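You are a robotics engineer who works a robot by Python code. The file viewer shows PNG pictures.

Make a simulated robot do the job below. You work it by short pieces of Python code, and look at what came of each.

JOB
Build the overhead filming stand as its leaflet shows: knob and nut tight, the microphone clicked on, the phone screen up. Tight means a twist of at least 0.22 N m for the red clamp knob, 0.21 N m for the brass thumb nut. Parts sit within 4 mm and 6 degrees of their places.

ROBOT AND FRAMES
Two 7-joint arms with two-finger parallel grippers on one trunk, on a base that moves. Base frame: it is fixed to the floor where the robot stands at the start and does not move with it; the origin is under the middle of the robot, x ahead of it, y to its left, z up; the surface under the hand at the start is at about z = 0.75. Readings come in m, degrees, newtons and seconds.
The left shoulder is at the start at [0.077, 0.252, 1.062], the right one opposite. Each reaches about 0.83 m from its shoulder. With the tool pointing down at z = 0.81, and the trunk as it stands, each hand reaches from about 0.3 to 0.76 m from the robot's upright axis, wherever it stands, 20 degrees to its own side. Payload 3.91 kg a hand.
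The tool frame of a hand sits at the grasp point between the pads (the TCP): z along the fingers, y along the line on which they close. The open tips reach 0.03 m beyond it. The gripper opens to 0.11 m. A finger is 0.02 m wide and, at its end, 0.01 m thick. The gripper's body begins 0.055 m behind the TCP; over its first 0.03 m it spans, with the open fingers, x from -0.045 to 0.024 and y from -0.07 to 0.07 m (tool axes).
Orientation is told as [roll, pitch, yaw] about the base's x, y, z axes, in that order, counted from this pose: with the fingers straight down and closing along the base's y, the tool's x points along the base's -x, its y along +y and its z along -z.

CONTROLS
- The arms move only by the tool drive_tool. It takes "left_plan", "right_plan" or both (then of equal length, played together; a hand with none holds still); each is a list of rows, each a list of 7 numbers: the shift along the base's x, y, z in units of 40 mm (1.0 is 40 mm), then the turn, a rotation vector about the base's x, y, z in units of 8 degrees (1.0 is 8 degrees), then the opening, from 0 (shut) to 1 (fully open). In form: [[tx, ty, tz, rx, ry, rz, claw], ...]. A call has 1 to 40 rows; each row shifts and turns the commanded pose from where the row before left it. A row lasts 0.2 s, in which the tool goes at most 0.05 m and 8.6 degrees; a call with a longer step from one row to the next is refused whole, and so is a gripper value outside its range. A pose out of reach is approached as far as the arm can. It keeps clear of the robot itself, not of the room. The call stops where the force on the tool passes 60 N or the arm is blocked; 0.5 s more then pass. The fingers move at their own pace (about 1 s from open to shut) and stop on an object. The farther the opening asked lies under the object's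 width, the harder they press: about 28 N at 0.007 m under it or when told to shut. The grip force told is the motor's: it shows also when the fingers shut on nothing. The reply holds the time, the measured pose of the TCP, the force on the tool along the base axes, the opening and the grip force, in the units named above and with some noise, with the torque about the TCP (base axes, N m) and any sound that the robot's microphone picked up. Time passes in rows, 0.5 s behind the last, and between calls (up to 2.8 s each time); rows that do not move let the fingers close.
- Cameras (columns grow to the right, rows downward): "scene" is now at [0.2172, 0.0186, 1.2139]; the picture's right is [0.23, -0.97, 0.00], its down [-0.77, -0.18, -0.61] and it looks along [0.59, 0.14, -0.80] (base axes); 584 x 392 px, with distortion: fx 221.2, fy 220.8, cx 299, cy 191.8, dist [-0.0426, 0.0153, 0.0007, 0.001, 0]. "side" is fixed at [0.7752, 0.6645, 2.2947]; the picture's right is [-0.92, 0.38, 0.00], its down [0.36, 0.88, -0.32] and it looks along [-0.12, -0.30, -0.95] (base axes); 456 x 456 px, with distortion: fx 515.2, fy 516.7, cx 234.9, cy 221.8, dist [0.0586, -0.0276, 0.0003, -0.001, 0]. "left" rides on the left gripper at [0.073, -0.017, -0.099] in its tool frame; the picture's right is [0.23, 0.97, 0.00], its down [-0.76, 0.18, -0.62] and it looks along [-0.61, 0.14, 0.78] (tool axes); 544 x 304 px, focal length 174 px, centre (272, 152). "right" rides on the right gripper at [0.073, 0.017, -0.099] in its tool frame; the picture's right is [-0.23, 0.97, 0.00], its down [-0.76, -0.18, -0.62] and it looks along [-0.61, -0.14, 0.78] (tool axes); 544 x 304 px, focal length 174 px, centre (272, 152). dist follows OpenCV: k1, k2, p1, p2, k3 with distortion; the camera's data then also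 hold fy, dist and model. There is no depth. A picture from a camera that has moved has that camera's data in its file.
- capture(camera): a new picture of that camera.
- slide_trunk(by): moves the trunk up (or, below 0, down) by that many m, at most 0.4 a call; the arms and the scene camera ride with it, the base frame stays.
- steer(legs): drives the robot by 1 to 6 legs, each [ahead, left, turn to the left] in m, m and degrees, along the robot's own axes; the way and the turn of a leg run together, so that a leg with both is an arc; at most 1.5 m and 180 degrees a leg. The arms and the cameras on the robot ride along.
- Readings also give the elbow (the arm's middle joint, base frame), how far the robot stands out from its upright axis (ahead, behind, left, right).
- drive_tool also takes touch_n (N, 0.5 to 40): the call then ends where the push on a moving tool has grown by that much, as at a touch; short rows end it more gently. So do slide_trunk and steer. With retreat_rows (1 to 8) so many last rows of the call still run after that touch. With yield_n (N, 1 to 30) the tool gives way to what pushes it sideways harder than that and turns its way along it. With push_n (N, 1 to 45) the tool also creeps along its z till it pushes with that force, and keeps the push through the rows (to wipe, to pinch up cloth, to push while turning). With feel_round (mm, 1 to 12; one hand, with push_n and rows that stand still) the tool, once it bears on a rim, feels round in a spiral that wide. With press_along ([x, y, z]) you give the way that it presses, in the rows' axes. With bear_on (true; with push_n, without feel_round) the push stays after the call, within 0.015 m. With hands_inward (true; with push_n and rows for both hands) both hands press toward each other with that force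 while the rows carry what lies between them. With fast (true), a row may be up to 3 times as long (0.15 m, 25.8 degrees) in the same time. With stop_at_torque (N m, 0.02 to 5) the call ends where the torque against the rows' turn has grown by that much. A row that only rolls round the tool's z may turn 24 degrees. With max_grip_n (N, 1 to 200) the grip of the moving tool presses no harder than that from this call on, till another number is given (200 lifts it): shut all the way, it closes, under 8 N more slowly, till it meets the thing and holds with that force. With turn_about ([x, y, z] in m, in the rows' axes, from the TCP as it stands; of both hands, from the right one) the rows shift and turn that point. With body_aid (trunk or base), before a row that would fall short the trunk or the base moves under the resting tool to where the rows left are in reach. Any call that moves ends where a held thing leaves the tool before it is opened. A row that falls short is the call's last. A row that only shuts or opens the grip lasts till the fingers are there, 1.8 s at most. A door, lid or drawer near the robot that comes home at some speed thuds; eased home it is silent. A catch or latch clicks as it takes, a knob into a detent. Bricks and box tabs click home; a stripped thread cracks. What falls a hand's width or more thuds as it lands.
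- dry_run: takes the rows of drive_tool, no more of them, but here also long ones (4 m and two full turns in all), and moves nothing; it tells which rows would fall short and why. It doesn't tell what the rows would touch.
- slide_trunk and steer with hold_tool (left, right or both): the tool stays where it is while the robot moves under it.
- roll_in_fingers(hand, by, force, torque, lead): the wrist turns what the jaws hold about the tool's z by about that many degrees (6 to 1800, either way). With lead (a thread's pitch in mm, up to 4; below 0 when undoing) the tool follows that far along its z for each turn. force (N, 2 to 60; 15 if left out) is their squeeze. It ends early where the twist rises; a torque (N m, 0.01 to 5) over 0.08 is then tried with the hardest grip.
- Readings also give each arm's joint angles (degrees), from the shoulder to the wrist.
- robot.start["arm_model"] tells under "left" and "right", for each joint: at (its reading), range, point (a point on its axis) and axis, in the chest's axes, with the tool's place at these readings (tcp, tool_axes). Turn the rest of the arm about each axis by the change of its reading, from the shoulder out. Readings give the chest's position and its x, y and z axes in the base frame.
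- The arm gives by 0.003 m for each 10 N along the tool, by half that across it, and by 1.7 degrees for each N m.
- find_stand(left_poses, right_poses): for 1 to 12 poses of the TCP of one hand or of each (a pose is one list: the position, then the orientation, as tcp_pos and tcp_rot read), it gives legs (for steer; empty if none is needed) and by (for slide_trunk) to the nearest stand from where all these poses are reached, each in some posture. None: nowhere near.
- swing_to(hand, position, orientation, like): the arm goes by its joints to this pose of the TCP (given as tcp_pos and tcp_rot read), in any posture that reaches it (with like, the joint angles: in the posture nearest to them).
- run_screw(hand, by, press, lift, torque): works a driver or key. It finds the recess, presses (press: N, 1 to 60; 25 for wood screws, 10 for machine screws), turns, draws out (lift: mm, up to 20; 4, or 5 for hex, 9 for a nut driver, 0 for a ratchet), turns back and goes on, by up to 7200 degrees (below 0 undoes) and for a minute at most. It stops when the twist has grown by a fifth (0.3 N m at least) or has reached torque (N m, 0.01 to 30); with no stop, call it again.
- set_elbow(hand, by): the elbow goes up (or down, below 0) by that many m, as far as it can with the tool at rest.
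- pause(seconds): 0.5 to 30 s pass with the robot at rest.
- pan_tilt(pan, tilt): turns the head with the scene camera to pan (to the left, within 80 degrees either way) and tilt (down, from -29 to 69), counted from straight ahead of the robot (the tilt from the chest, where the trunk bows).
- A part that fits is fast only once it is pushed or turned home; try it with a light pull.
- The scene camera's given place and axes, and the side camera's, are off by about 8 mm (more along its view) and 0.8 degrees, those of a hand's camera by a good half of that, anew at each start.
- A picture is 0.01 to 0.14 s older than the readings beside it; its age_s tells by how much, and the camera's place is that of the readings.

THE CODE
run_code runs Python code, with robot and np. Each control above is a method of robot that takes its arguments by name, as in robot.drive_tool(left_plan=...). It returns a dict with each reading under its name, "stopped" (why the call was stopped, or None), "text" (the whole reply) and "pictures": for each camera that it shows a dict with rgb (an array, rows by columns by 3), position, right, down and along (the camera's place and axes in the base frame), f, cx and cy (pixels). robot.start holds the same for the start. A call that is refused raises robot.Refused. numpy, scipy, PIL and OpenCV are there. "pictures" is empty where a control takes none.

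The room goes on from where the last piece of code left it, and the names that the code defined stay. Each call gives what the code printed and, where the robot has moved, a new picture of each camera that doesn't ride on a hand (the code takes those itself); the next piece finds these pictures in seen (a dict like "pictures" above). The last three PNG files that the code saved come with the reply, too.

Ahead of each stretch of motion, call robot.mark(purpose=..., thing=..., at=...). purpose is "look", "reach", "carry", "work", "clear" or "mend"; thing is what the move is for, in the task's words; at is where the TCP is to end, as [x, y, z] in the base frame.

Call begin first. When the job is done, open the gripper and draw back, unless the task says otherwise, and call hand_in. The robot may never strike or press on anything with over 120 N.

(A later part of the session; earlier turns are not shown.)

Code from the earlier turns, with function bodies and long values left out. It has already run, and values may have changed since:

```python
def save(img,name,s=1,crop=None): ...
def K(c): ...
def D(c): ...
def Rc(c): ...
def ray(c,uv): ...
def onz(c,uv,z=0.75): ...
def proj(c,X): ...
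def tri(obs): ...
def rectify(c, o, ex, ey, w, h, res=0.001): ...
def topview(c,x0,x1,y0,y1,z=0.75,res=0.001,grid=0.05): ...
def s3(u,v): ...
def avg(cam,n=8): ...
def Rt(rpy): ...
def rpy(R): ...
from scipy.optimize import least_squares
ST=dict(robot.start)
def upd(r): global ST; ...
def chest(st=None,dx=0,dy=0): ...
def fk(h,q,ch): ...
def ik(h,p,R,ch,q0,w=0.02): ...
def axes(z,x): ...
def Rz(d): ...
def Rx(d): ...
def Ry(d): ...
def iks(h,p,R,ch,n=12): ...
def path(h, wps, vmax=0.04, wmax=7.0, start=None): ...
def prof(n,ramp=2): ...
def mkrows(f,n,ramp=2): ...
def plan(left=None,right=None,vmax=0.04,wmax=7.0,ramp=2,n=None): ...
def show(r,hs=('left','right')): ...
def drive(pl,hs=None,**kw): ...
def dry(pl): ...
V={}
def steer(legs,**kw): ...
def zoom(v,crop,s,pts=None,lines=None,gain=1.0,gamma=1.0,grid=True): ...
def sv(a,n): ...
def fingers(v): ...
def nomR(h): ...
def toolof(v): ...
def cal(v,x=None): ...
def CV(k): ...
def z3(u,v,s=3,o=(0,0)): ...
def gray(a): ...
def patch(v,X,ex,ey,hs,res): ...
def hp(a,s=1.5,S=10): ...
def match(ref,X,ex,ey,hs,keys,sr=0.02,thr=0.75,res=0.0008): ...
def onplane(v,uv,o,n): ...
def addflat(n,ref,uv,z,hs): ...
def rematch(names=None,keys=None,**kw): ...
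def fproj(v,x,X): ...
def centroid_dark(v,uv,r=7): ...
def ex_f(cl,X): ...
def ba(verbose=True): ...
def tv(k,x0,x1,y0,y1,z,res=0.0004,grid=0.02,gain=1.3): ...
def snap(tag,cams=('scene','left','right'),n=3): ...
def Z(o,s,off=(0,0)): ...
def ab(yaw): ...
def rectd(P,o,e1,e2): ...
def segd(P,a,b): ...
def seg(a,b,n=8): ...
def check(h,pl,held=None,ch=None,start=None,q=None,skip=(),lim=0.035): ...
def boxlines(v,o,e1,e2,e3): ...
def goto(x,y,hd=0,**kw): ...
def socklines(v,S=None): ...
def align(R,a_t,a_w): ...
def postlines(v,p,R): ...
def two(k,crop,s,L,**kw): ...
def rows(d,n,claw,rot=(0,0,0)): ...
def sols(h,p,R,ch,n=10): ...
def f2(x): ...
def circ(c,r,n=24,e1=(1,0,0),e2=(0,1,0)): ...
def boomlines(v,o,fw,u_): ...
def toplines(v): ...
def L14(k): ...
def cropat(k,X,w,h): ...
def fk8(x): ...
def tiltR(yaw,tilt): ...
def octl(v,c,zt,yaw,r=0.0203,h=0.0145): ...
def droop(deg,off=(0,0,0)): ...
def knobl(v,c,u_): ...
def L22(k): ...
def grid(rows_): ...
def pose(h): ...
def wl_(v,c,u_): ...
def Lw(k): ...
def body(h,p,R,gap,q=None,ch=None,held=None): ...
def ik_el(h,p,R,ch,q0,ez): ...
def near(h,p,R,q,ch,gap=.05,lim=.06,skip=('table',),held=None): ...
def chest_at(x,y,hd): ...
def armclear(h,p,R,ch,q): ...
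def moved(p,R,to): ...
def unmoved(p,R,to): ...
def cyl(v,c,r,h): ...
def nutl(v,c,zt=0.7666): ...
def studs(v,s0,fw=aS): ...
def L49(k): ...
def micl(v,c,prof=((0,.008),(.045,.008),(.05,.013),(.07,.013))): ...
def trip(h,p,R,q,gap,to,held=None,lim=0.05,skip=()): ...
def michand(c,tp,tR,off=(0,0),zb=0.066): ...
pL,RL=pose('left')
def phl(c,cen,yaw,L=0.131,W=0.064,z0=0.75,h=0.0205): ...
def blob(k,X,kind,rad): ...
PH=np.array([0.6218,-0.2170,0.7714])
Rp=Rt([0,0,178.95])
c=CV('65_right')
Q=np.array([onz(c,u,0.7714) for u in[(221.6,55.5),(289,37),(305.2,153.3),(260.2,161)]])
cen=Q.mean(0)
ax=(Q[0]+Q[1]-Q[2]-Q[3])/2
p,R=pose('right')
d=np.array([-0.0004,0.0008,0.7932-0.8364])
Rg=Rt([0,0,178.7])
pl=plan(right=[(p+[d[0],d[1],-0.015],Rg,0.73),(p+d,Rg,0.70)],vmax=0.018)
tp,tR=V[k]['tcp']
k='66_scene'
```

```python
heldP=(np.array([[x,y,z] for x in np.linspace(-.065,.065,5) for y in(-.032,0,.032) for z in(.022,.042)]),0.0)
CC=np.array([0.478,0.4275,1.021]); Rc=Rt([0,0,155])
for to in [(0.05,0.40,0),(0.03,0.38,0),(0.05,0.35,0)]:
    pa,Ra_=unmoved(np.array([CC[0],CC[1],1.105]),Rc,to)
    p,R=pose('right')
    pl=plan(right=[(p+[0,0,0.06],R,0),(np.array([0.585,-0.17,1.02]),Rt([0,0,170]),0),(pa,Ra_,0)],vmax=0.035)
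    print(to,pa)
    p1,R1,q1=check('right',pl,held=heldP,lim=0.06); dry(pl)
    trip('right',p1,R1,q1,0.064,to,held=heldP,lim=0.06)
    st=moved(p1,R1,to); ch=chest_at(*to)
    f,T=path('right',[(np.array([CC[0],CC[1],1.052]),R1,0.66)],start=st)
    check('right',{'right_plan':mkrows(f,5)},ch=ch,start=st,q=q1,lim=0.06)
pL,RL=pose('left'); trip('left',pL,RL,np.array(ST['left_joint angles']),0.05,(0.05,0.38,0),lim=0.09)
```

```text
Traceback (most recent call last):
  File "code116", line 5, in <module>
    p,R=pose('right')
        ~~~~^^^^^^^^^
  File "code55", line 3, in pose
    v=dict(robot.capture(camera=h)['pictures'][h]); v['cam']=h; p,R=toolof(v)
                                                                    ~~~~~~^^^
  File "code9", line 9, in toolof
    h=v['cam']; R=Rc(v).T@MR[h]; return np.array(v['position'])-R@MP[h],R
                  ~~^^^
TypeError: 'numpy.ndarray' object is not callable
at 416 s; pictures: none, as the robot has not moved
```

```python
Rcr=Rt([0,0,155])
def Rc(v): return np.array([v['right'],v['down'],v['along']],float)
a_,b_=toolof(V['66_right']); print(a_-V['66_right']['tcp'][0],np.abs(b_-V['66_right']['tcp'][1]).max())
print(proj(CV('66_right'),np.array([0.5728,-0.2164,0.7713])))
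for to in [(0.05,0.40,0),(0.03,0.38,0),(0.05,0.35,0)]:
    pa,Ra_=unmoved(np.array([CC[0],CC[1],1.105]),Rcr,to)
    p,R=pose('right')
    pl=plan(right=[(p+[0,0,0.06],R,0),(np.array([0.585,-0.17,1.02]),Rt([0,0,170]),0),(pa,Ra_,0)],vmax=0.035)
    print(to,pa)
    p1,R1,q1=check('right',pl,held=heldP,lim=0.06); dry(pl)
    trip('right',p1,R1,q1,0.064,to,held=heldP,lim=0.06)
    st=moved(p1,R1,to); ch=chest_at(*to)
    f,T=path('right',[(np.array([CC[0],CC[1],1.052]),R1,0.66)],start=st)
    check('right',{'right_plan':mkrows(f,5)},ch=ch,start=st,q=q1,lim=0.06)
pL,RL=pose('left'); trip('left',pL,RL,np.array(ST['left_joint angles']),0.05,(0.05,0.38,0),lim=0.09)
```

```text
[-0. -0. -0.] 8.000778911543271e-05
[[284.4829 175.6714]]
(0.05, 0.4, 0) [0.5268 0.0252 1.105 ]
right ikerr 0.0 q end [152.   8. -85.  87. -61. 100. 108.] elbow [ 0.46 -0.27  1.23] near {('fing', 'table'): (0.021, 0), ('held', 'table'): (0.012, 0), ('body', 'piggy'): (0.058, 5), ('held', 'piggy'): (0.025, 10)}
{'right_plan': 16} every row is in reach
right trip {('fing', 'cradle'): (0.04, np.float64(0.96)), ('held', 'cradle'): (0.031, np.float64(1.0)), ('held', 'boom'): (0.039, np.float64(0.88)), ('fing', 'boom'): (0.048, np.float64(1.0))}
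right ikerr 0.0 q end [148.   9. -87.  93. -65.  95. 110.] elbow [0.43 0.13 1.2 ] near {('fing', 'boom'): (-0.005, 4), ('fing', 'cradle'): (-0.012, 4)}
(0.03, 0.38, 0) [0.5467 0.0453 1.105 ]
right ikerr 0.0 q end [151.   4. -85.  79. -63. 101. 104.] elbow [ 0.47 -0.24  1.22] near {('fing', 'table'): (0.021, 0), ('held', 'table'): (0.012, 0), ('body', 'piggy'): (0.058, 5), ('held', 'piggy'): (0.02, 10)}
{'right_plan': 16} every row is in reach
right trip {('held', 'piggy'): (0.059, np.float64(0.0)), ('fing', 'cradle'): (0.04, np.float64(0.96)), ('held', 'cradle'): (0.031, np.float64(1.0)), ('held', 'boom'): (0.039, np.float64(0.88)), ('fing', 'boom'): (0.048, np.float64(1.0))}
right ikerr 0.0 q end [147.   5. -88.  86. -66.  96. 107.] elbow [0.41 0.13 1.2 ] near {('fing', 'boom'): (-0.005, 4), ('fing', 'cradle'): (-0.012, 4)}
(0.05, 0.35, 0) [0.5267 0.0752 1.105 ]
right ikerr 0.0 q end [152.  -1. -85.  78. -62. 100. 107.] elbow [ 0.46 -0.22  1.23] near {('fing', 'table'): (0.021, 0), ('held', 'table'): (0.012, 0), ('body', 'piggy'): (0.058, 5), ('held', 'piggy'): (0.022, 10)}
{'right_plan': 17} every row is in reach
right trip {('fing', 'cradle'): (0.04, np.float64(0.96)), ('held', 'cradle'): (0.031, np.float64(1.0)), ('held', 'boom'): (0.039, np.float64(1.0)), ('fing', 'boom'): (0.048, np.float64(1.0))}
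right ikerr 0.0 q end [148.   1. -88.  84. -65.  95. 110.] elbow [0.43 0.13 1.2 ] near {('fing', 'boom'): (-0.005, 4), ('fing', 'cradle'): (-0.012, 4)}
left trip {('fing', 'mic'): (0.061, np.float64(0.46))}
at 416 s; pictures: scene, side
```

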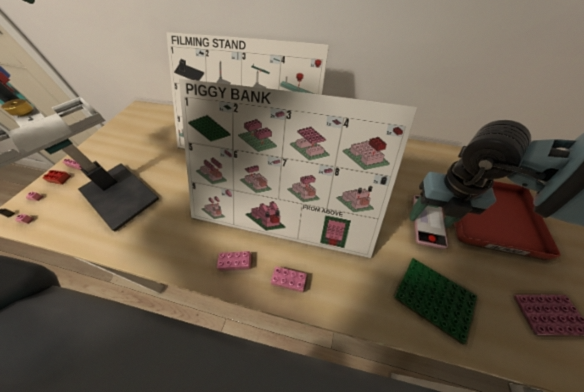

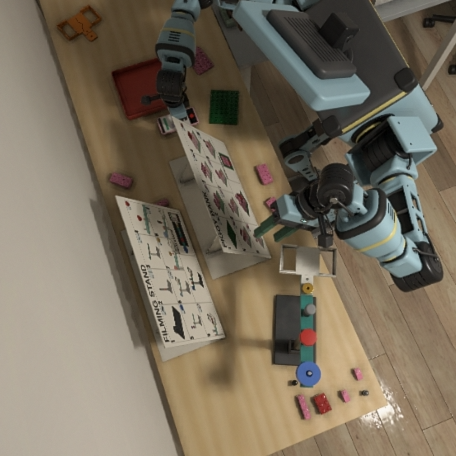

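```python
to=(0.05,0.40,0)
pa,Ra_=unmoved(np.array([CC[0],CC[1],1.105]),Rcr,to)
p,R=pose('right')
pl=plan(right=[(p+[0,0,0.05],R,0),(np.array([0.548,-0.165,1.04]),Rt([0,0,168]),0),(pa,Ra_,0)],vmax=0.032,ramp=3)
p1,R1,q1=check('right',pl,held=heldP,lim=0.06); dry(pl)
robot.mark(purpose='carry',thing='phone',at=[0.478,0.4275,1.052])
r=drive(pl)
snap('67',cams=('scene','right'))
k='67_right'; tp,tR=V[k]['tcp']
sv(np.hstack([zoom(V[k],(190,20,340,210),4) for k in('66_right','67_right')]),'a.png')
sv(zoom(V['67_scene'],cropat('67_scene',PH,110,110),6,gain=1.4),'b.png')
```

```text
right ikerr 0.0 q end [152.   8. -85.  87. -61. 100. 108.] elbow [ 0.46 -0.27  1.23] near {('fing', 'table'): (0.018, 0), ('held', 'table'): (0.009, 0), ('held', 'piggy'): (0.051, 11)}
{'right_plan': 18} every row is in reach
t 419.9 stopped: None base [0.0988, -0.003, 0.1] trunk [-0.321, 0.194]
  right [0.5269, 0.026, 1.1032] [-0.1, 0.3, 155.2] F [0.8, 1.2, -1.1] T [0.04, 0.0, 0.03] gap 0.0635 27.2 q [152.5, 7.8, -85.3, 86.6, -60.7, 99.7, 107.4] el [0.4651, -0.2697, 1.2279]
  + right joints allow a turn about the tool's z of : [20.0, -280.0]
  + stops so far : 1
at 420 s; pictures: scene, side, a.png, b.png
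```

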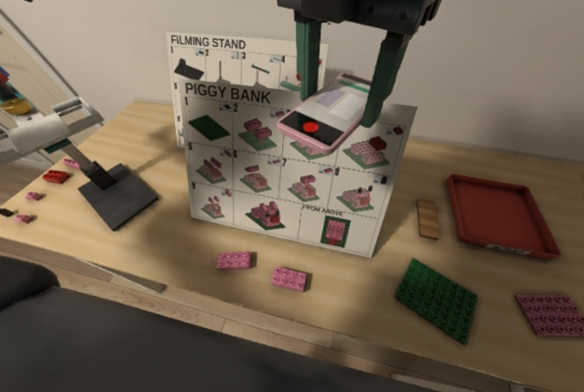

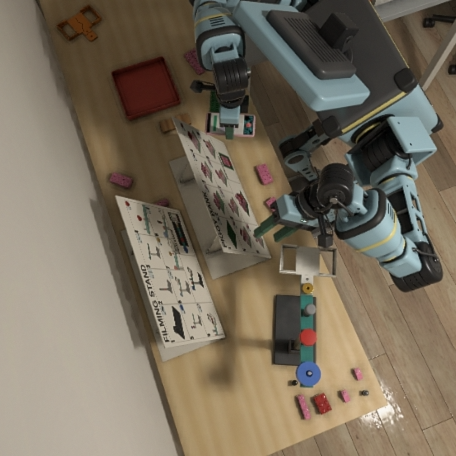

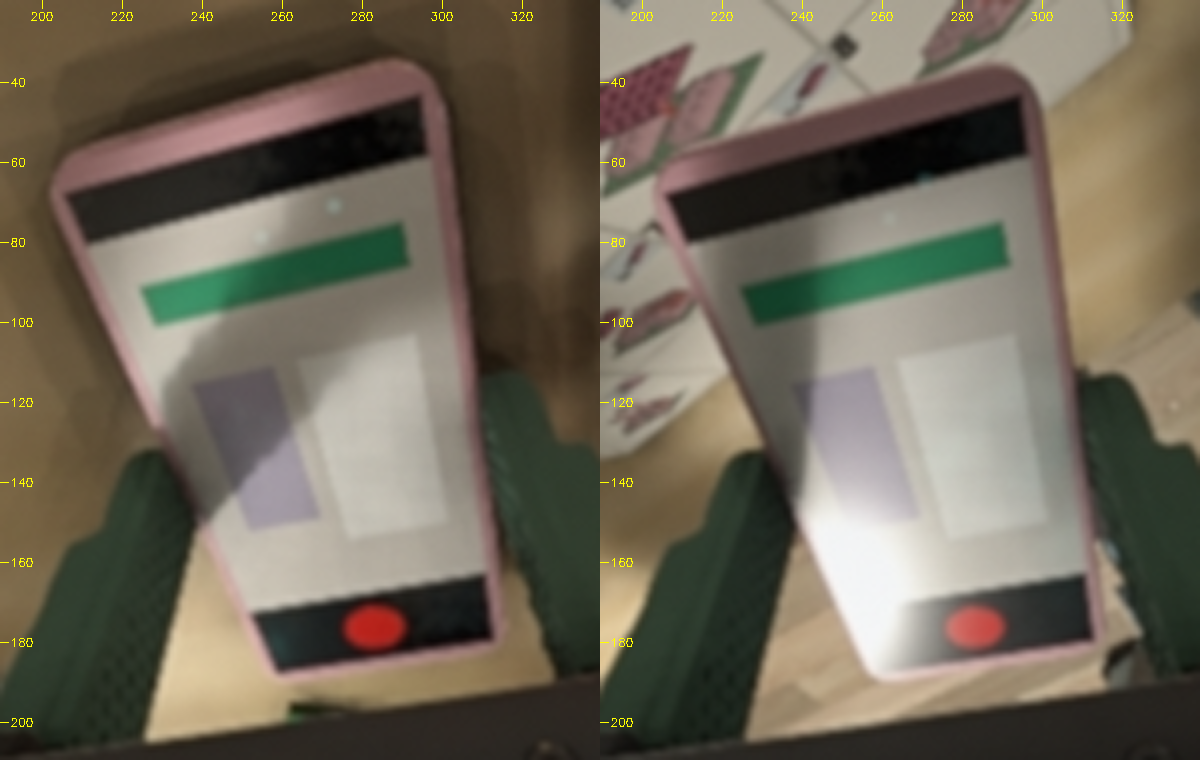

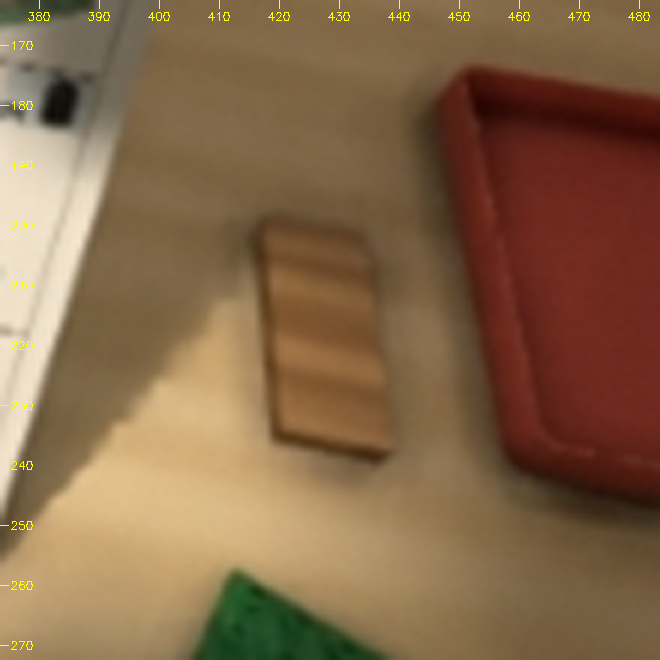

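```python
r=goto(*to)
snap('68',cams=('scene','right'))
k='68_right'; tp,tR=V[k]['tcp']; print(tp,rpy(tR))
def cradl(c,cen,yaw,L=0.144,W=0.075,z0=1.016,h=0.015): return phl(c,cen,yaw,L,W,z0,h)
def phh(c,tp,tR,off=(0,0)):
    return boxlines(c,tp+tR@np.array([off[0],off[1],0.0305]),tR[:,0]*.0655,tR[:,1]*.032,-tR[:,2]*.009)
k='68_scene'; sv(two(k,cropat(k,CC+[0,0,0.03],150,170),5,cradl(CV(k),CC,-25)+phh(CV(k),tp,tR),gain=1.2),'a.png')
k='68_right'; sv(two(k,(150,10,350,210),4,cradl(CV(k),CC,-25),gain=1.2),'b.png')
```

```text
t 424.2 stopped: None base [0.0509, 0.4063, 0.1] trunk [-0.321, 0.194]
  left [0.5076, 0.7786, 1.1906] [39.0, 9.7, -101.3] F [0.2, 0.1, 0.7] T [0.01, 0.01, 0.01] gap 0.0491 0.0 q [155.3, 70.3, -73.5, 114.0, 91.6, -100.0, -61.6] el [0.2381, 0.9624, 1.1408]
  right [0.4785, 0.4348, 1.1053] [-0.1, 0.2, 155.4] F [0.4, -0.1, -1.5] T [-0.02, 0.01, 0.02] gap 0.0635 28.0 q [152.5, 7.9, -85.2, 86.7, -60.7, 99.6, 107.5] el [0.414, 0.1408, 1.2245]
  + stops so far : 1
[0.4791 0.4364 1.1042] [ -0.169    0.2017 155.2164]
at 424 s; pictures: scene, side, a.png, b.png
```

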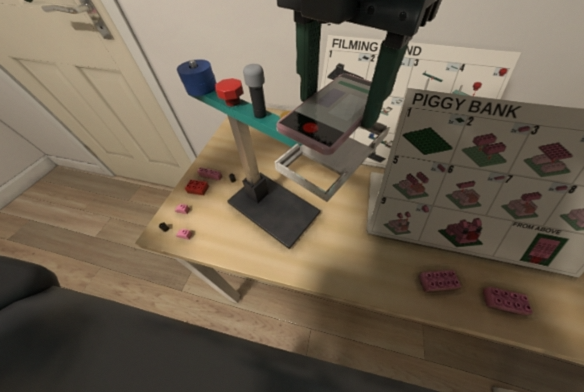

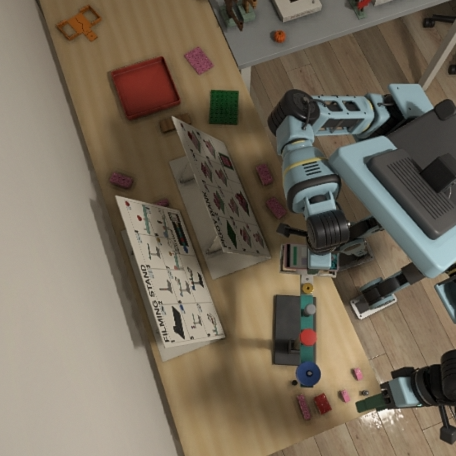

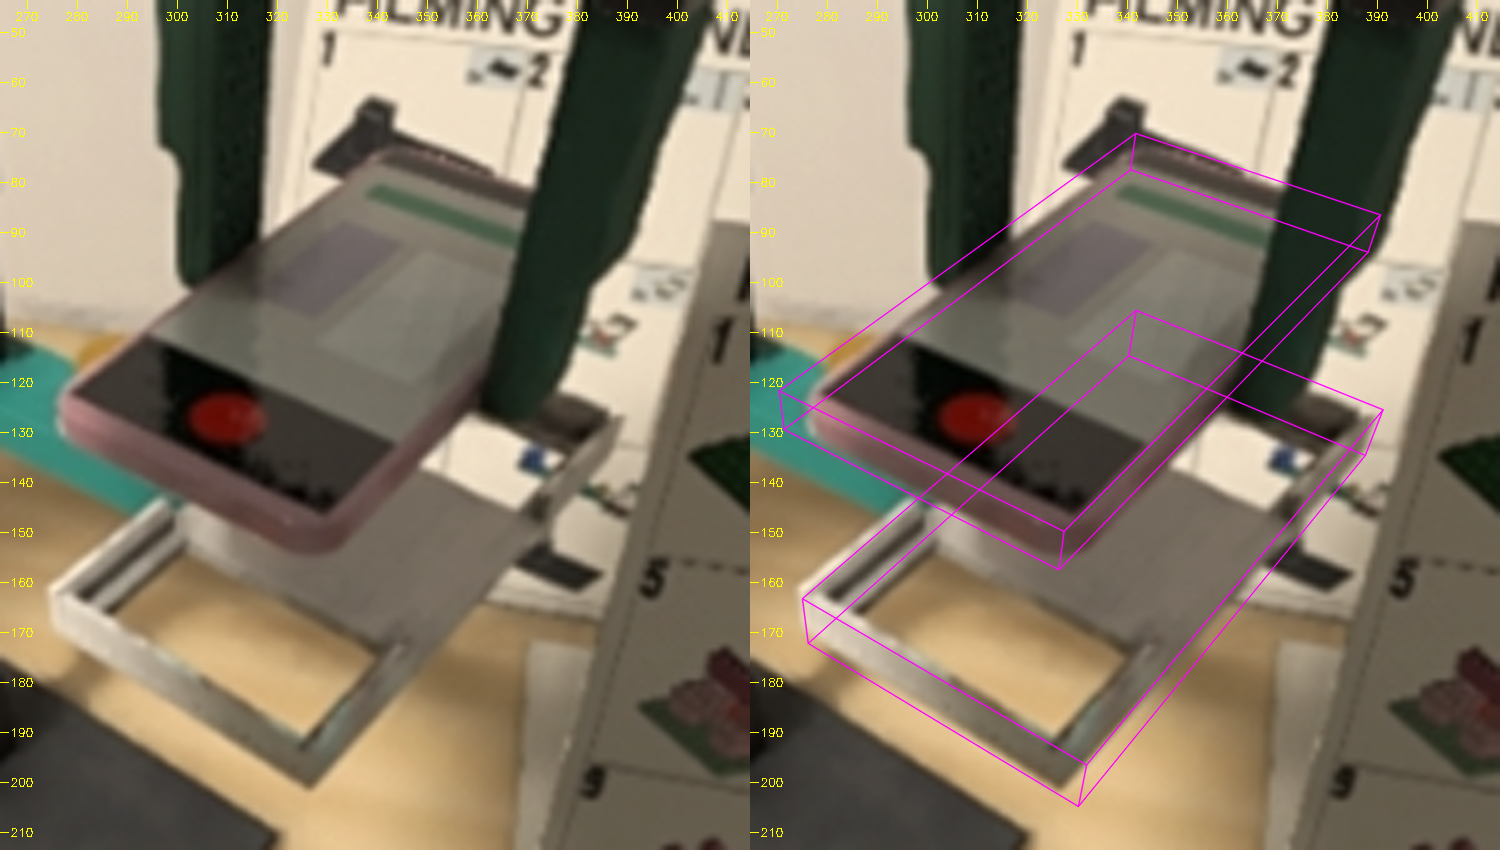

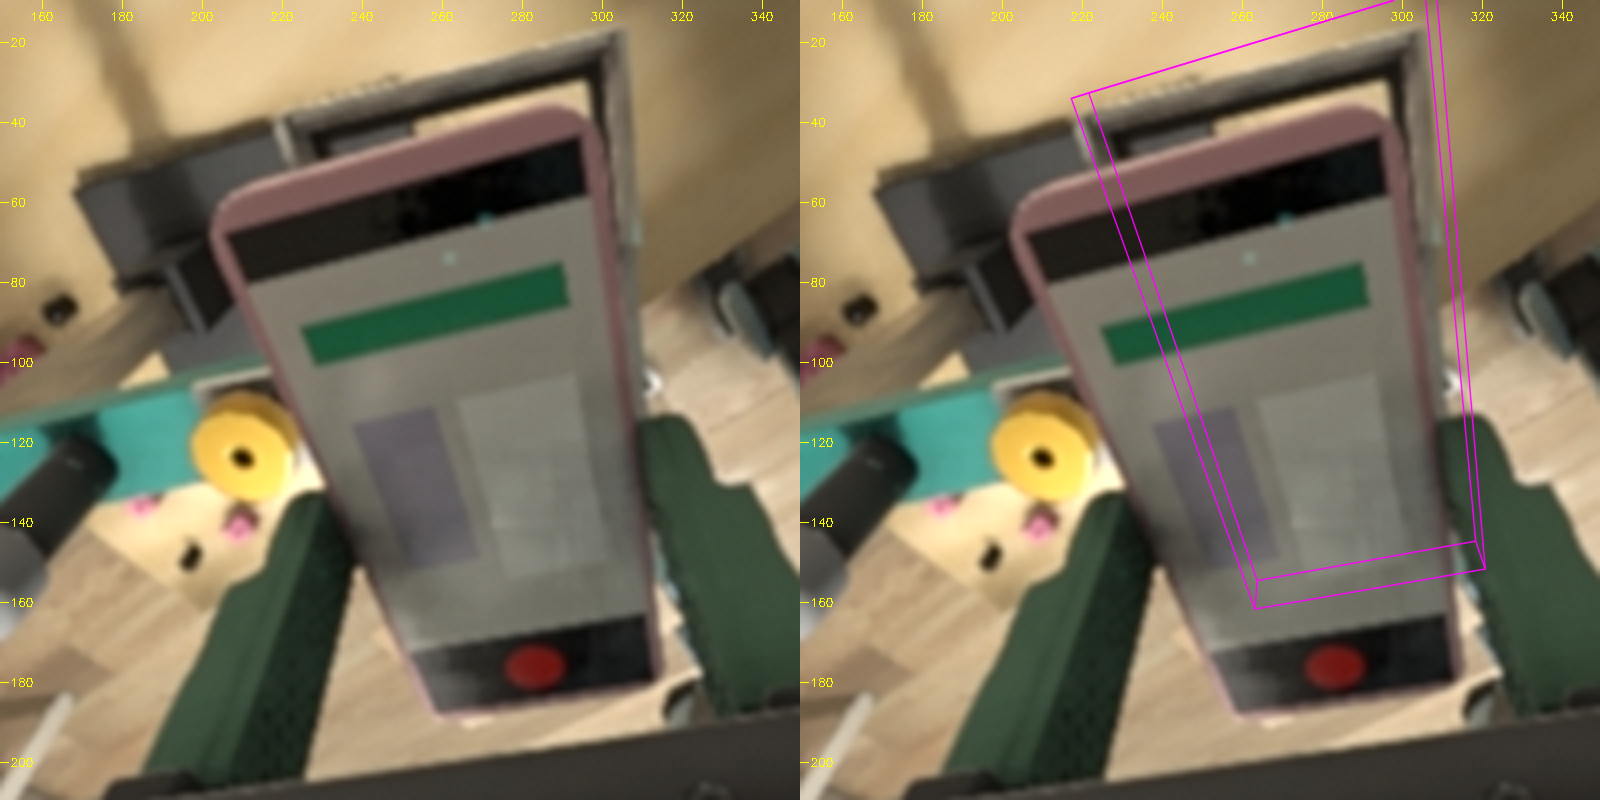

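```python
def cpt(x,sa,sb,top):
    cx,cy,yaw,L_,W_,zt,h=x
    b=Rz(yaw)@np.array([1,0,0.]); a=Rz(yaw)@np.array([0,-1,0.])
    return np.array([cx,cy,zt-(0 if top else h)])+sa*a*W_/2+sb*b*L_/2
ob=[('68_scene',-1,-1,1,(274.3,161.8)),('68_scene',-1,-1,0,(275.0,169.7)),('68_scene',1,-1,0,(326.5,201.5)),('68_scene',1,1,1,(389.3,127.0)),
    ('68_right',-1,1,1,(218.3,38.8)),('68_right',1,1,1,(306,16.3))]
CC_={k:CV(k) for k in('68_scene','68_right')}
def res(x): return np.r_[np.concatenate([proj(CC_[k],cpt(x,sa,sb,t))[0]-u for k,sa,sb,t,u in ob]),(x[5]-1.031)/0.002]
s=least_squares(res,[0.478,0.4275,-25,0.144,0.075,1.031,0.014]); print(s.x,s.fun.round(1)); xc=s.x
def cradl2(c,x,wall=0.0025): return phl(c,x[:2],x[2],x[3],x[4],x[5]-x[6],x[6])
k='68_scene'; sv(two(k,(268,115,398,210),6,cradl2(CV(k),xc),gain=1.2),'a.png')
k='68_right'; sv(two(k,(205,5,320,95),7,cradl2(CV(k),xc),gain=1.2),'b.png')
sv(np.vstack([two(k,cropat(k,CC,150,140),5,cradl2(CV(k),xc),gain=1.2) for k in('57_right','57_scene')]),'c.png')
# phone in hand
c=CV('68_right'); n_=tR[:,2]
def onpl(c,uv,p0,n): 
    d=ray(c,uv); o=np.array(c['position']); return o+d*((p0-o)@n)/(d@n)
Q=np.array([tR.T@(onpl(c,u,tp+n_*0.0215,n_)-tp) for u in[(206,68),(294.7,43.3),(313,180),(259.5,187.5)]]); print(Q,Q.mean(0))
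ax=(Q[0]+Q[1]-Q[2]-Q[3])/2; print(np.degrees(np.arctan2(ax[1],ax[0])),np.linalg.norm(ax))
for kind,X,rad in(('red',tp+tR@np.array([-0.049,0,0.0215]),0.014),('green',tp+tR@np.array([0.040,0,0.0215]),0.03)):
    o=[(CV(k),blob(k,X,kind,rad)) for k in('68_right','68_scene')]; Y,e=tri(o); print(kind,tR.T@(Y-tp),e)
```

```text
[  0.4776   0.4306 -26.1431   0.1388   0.0732   1.0308   0.0136] [-0.4 -0.5  0.  -0.2  0.   0.2 -1.3 -0.1  0.5  0.4  0.5 -0.8 -0.1]
[[ 0.06   -0.0287  0.0215]
 [ 0.06    0.0287  0.0215]
 [-0.0612  0.0281  0.0215]
 [-0.0599 -0.0279  0.0215]] [-0.0003  0.0001  0.0215]
-0.01845601836173914 0.12055065522585051
red [-0.0492  0.001   0.0221] [array([ 0.7, -0.5]), array([-0.7, -0.5])]
green [0.0403 0.0033 0.0223] [array([ 3.3, -2.1]), array([-2.2, -1. ])]
at 424 s; pictures: a.png, b.png, c.png
```

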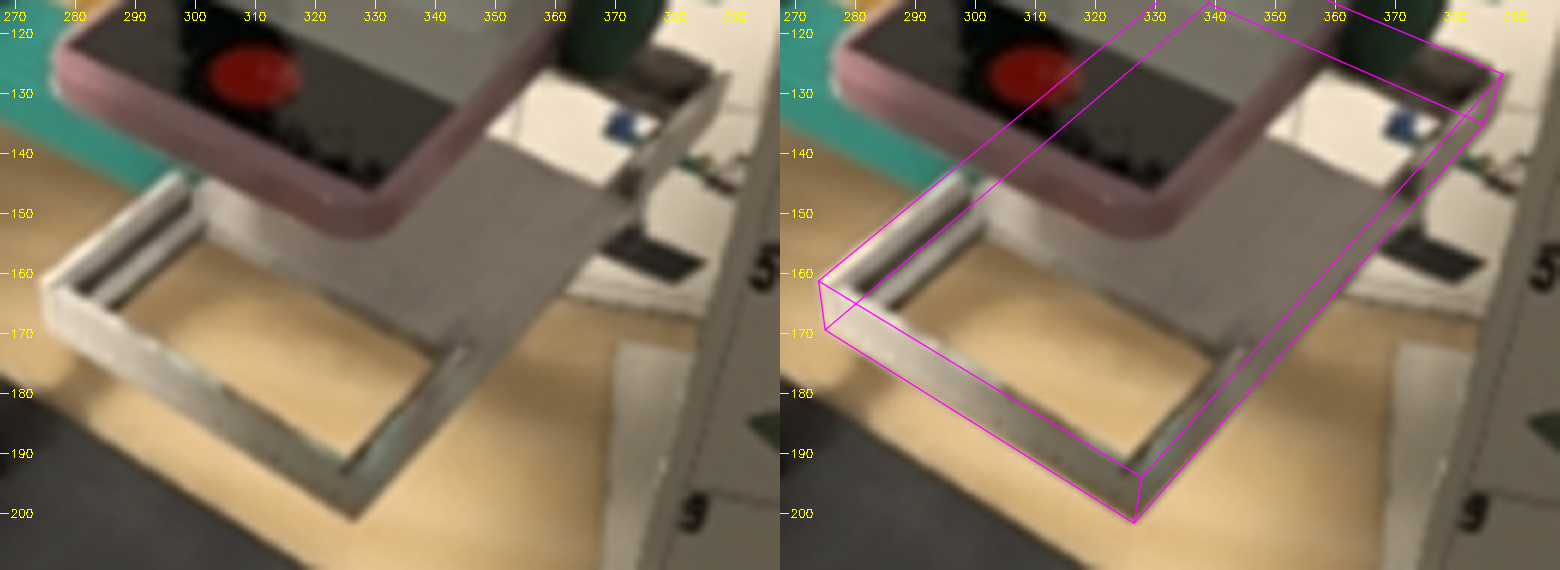

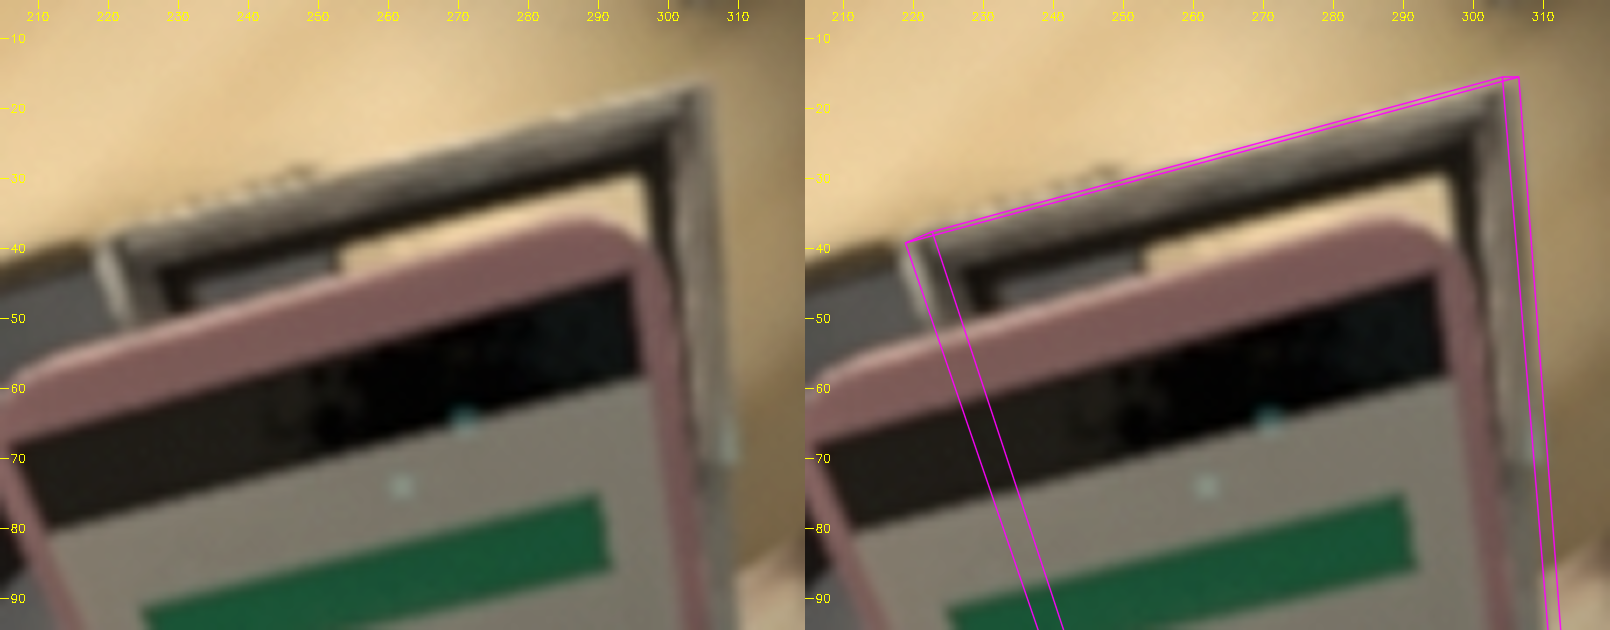

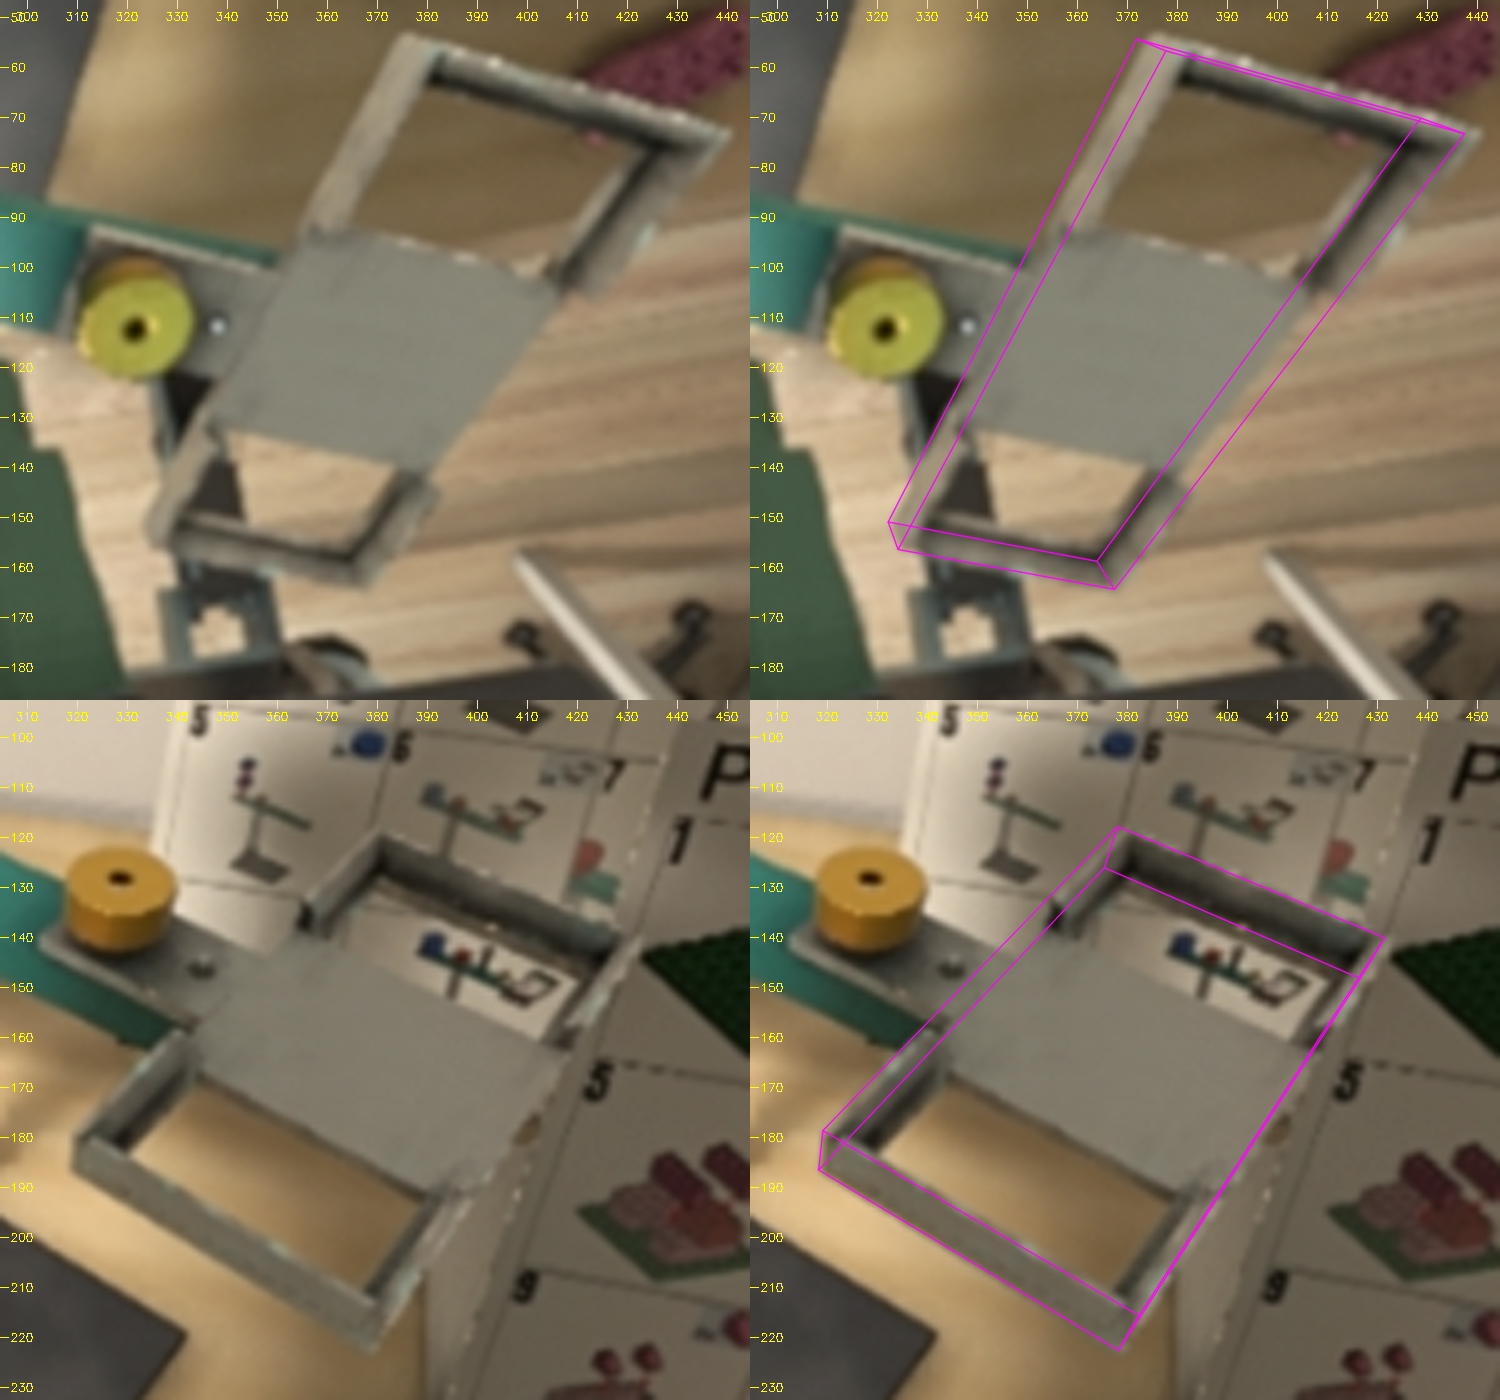

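```python
p,R=pose('right')
d=np.array([xc[0],xc[1],1.066])-tp; print(d)
pl=plan(right=[(p+d,Rt([0,0,154.1]),0)],vmax=0.015)
r=drive(pl)
snap('69',cams=('scene','right'))
k='69_right'; tp,tR=V[k]['tcp']; print(tp,rpy(tR))
k='69_scene'; sv(two(k,(265,95,400,210),6,cradl2(CV(k),xc)+phh(CV(k),tp,tR),gain=1.3),'a.png')
k='69_right'; sv(two(k,(175,10,335,200),5,cradl2(CV(k),xc),gain=1.2),'b.png')
```

```text
[-0.0015 -0.0059 -0.0382]
t 425.4 stopped: None base [0.0509, 0.4065, 0.1] trunk [-0.321, 0.194]
  right [0.4778, 0.4296, 1.0646] [0.3, 0.0, 154.3] F [0.5, 0.1, -2.0] T [-0.01, 0.01, 0.0] gap 0.0635 27.7 q [149.4, 9.7, -87.4, 92.2, -62.9, 96.0, 110.3] el [0.4227, 0.1308, 1.2095]
  + right joints allow a turn about the tool's z of : [70.0, -290.0]
  + stops so far : 1
[0.4778 0.4295 1.0636] [  0.2357   0.0002 154.3153]
at 425 s; pictures: scene, side, a.png, b.png
```

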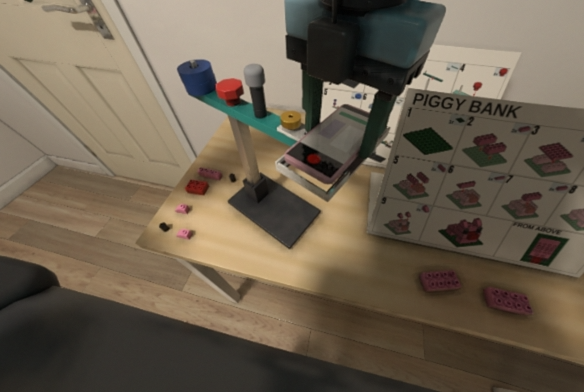

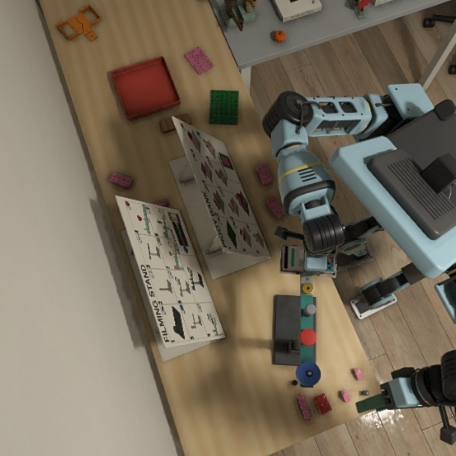

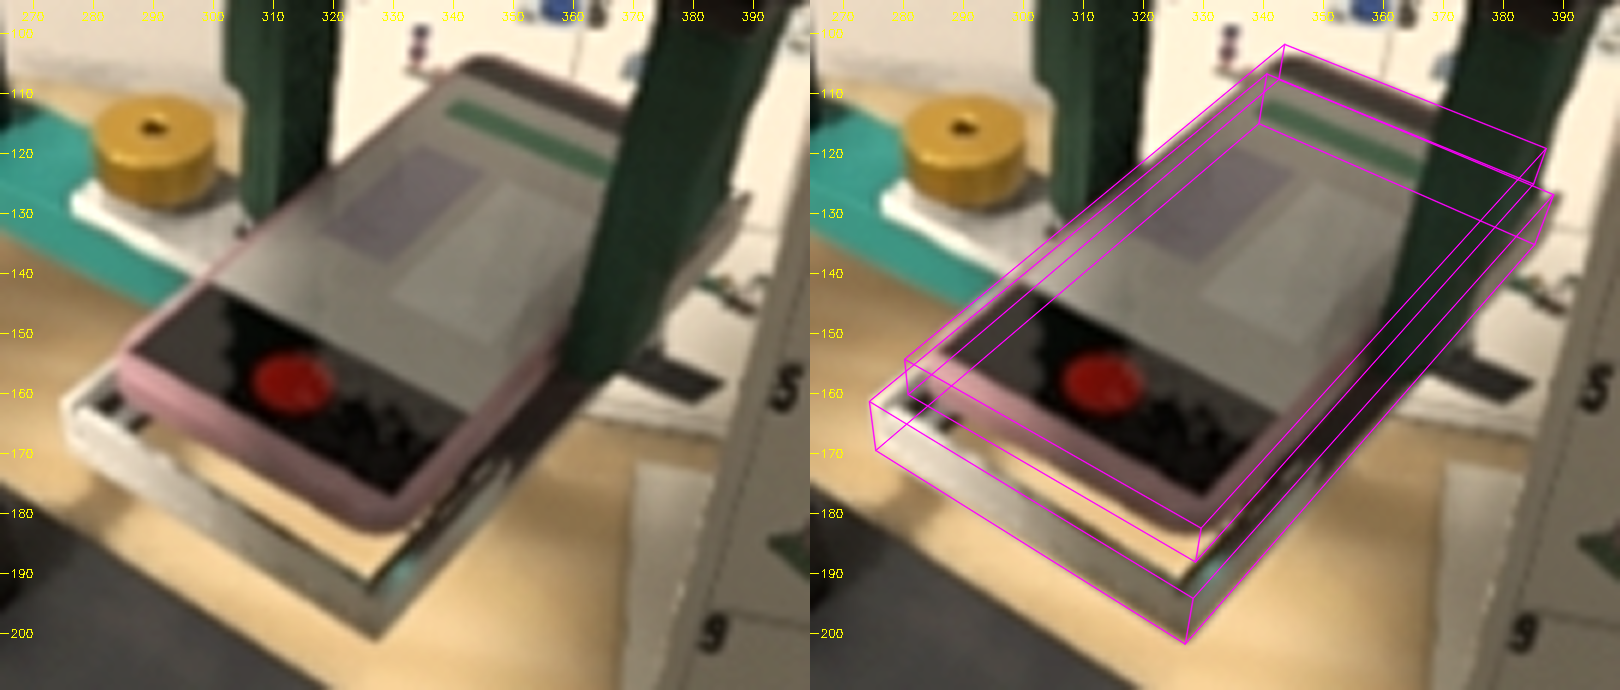

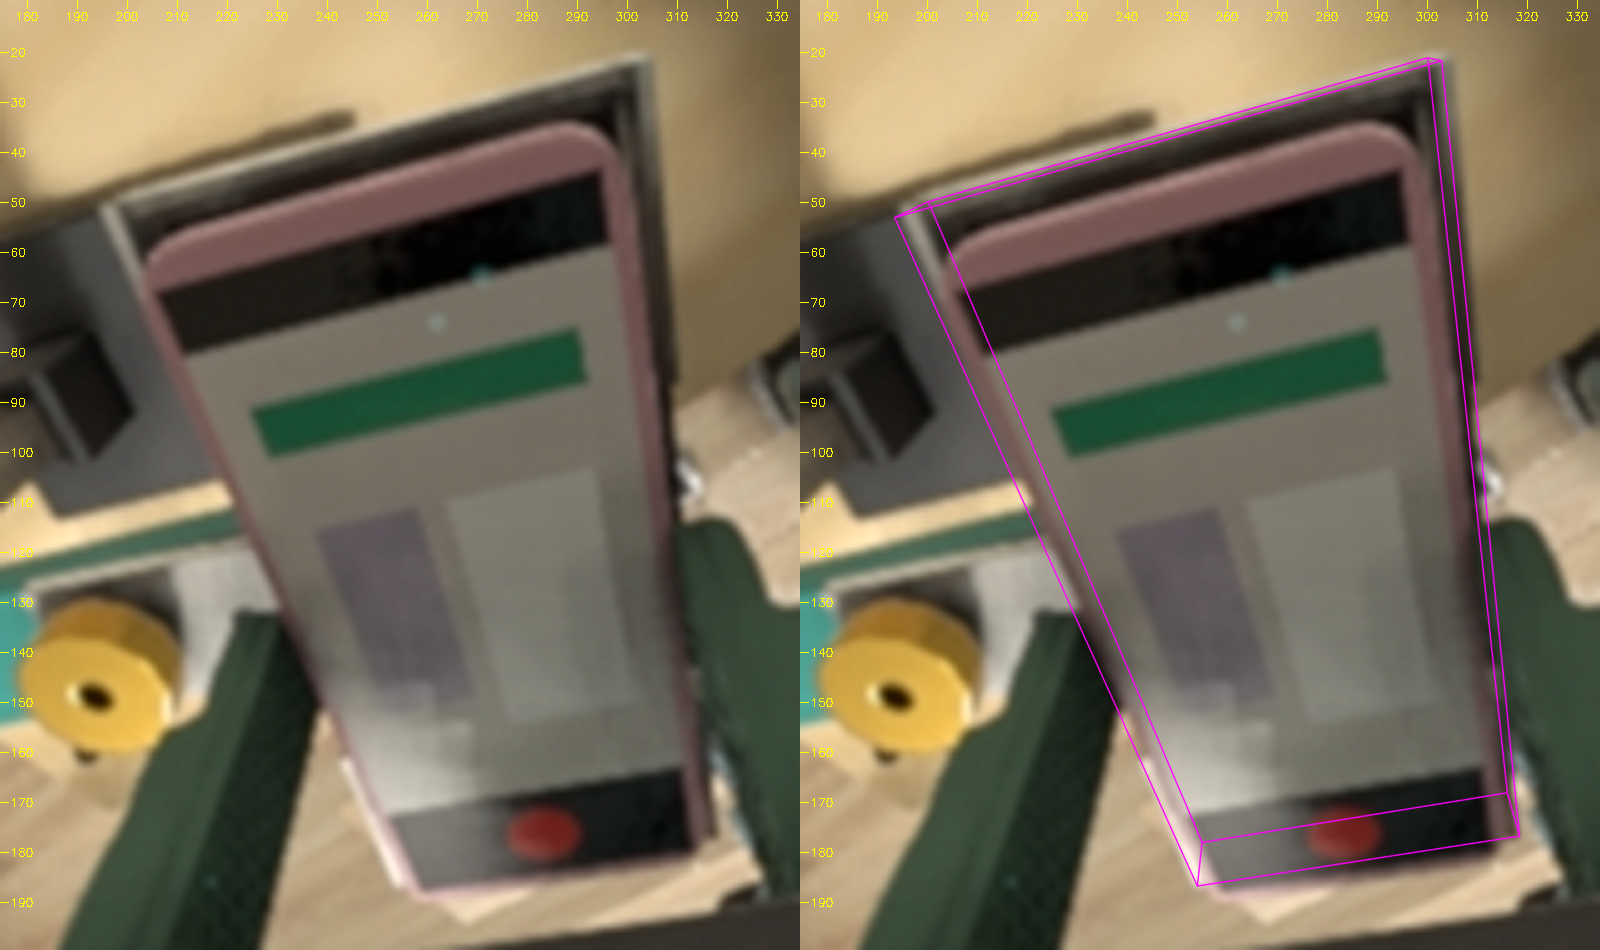

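```python
c=CV('69_right')
for zt in(1.030,1.0315):
    Q=np.array([tR.T@(onz(c,u,zt)-tp) for u in[(194.3,50.7),(305,20),(318.5,177.2),(253.6,187.3)]]); 
    ax=(Q[0]+Q[1]-Q[2]-Q[3])/2; print(Q.round(4).tolist(),Q.mean(0),np.degrees(np.arctan2(ax[1],ax[0])))
print('phone far edge',tR.T@(onpl(c,(250,45.3),tp+tR[:,2]*0.026,tR[:,2])-tp))
c=CV('69_scene')
print('scene: cradle near wall outer top',[ (tR.T@(onz(c,u,1.0308)-tp)).round(4) for u in[(274.3,161.8),(327.3,194)]],'phone near bottom edge',(tR.T@(onpl(c,(305,173.2),tp+tR[:,2]*0.0295,tR[:,2])-tp)).round(4))
```

```text
[[0.0701, -0.0361, 0.0335], [0.0689, 0.0377, 0.0338], [-0.072, 0.0352, 0.0338], [-0.0715, -0.0392, 0.0335]] [-0.0012 -0.0006  0.0336] 1.128044514618473
[[0.0701, -0.0355, 0.032], [0.0689, 0.0375, 0.0323], [-0.0703, 0.035, 0.0323], [-0.0699, -0.0386, 0.032]] [-0.0003 -0.0004  0.0321] 1.1280445146184708
phone far edge [0.0649 0.0021 0.026 ]
scene: cradle near wall outer top [array([-0.0703, -0.0378,  0.0327]), array([-0.0708,  0.0341,  0.033 ])] phone near bottom edge [-0.065   0.0015  0.0295]
at 425 s; pictures: none, as the robot has not moved
```

```python
d=tR@np.array([-0.0004,-0.0006,0]); d[2]=-0.0008
pl={'right_plan':rows(d,1,0,rot=(0,0,-1.0))+rows([0,0,-0.016],8,0)}
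r=drive(pl,touch_n=3)
snap('70',cams=('scene','right'))
k='70_right'; tp,tR=V[k]['tcp']; print(tp,rpy(tR))
k='70_scene'; sv(np.hstack([zoom(V[k],(245,85,400,210),5,gain=1.3) for k in('69_scene','70_scene')]),'a.png')
k='70_right'; sv(np.hstack([zoom(V[k],(175,10,335,200),5,gain=1.2) for k in('69_right','70_right')]),'b.png')
```

```text
t 427.9 stopped: stopped in row 9 (right hand): the force on the tool changed by as much as was asked; the commanded pose now lies on the row's line, as far along as the tool got base [0.0509, 0.4066, 0.1] trunk [-0.321, 0.194]
  right [0.4761, 0.4295, 1.052] [0.2, -0.1, 153.1] F [0.2, -0.4, 0.3] T [0.0, 0.05, -0.02] gap 0.0635 27.4 q [148.5, 10.0, -88.2, 93.7, -63.8, 94.5, 112.3] el [0.4222, 0.1259, 1.2039]
  + right joints allow a turn about the tool's z of : [70.0, -290.0]
  + stops so far : 1
  + stopped in row 9 (right hand) : the force on the tool changed by as much as was asked; the commanded pose now lies on the row's line, as far along as the tool got
[0.4776 0.4298 1.0519] [  0.012   -0.1218 153.0708]
at 428 s; pictures: scene, side, a.png, b.png
```

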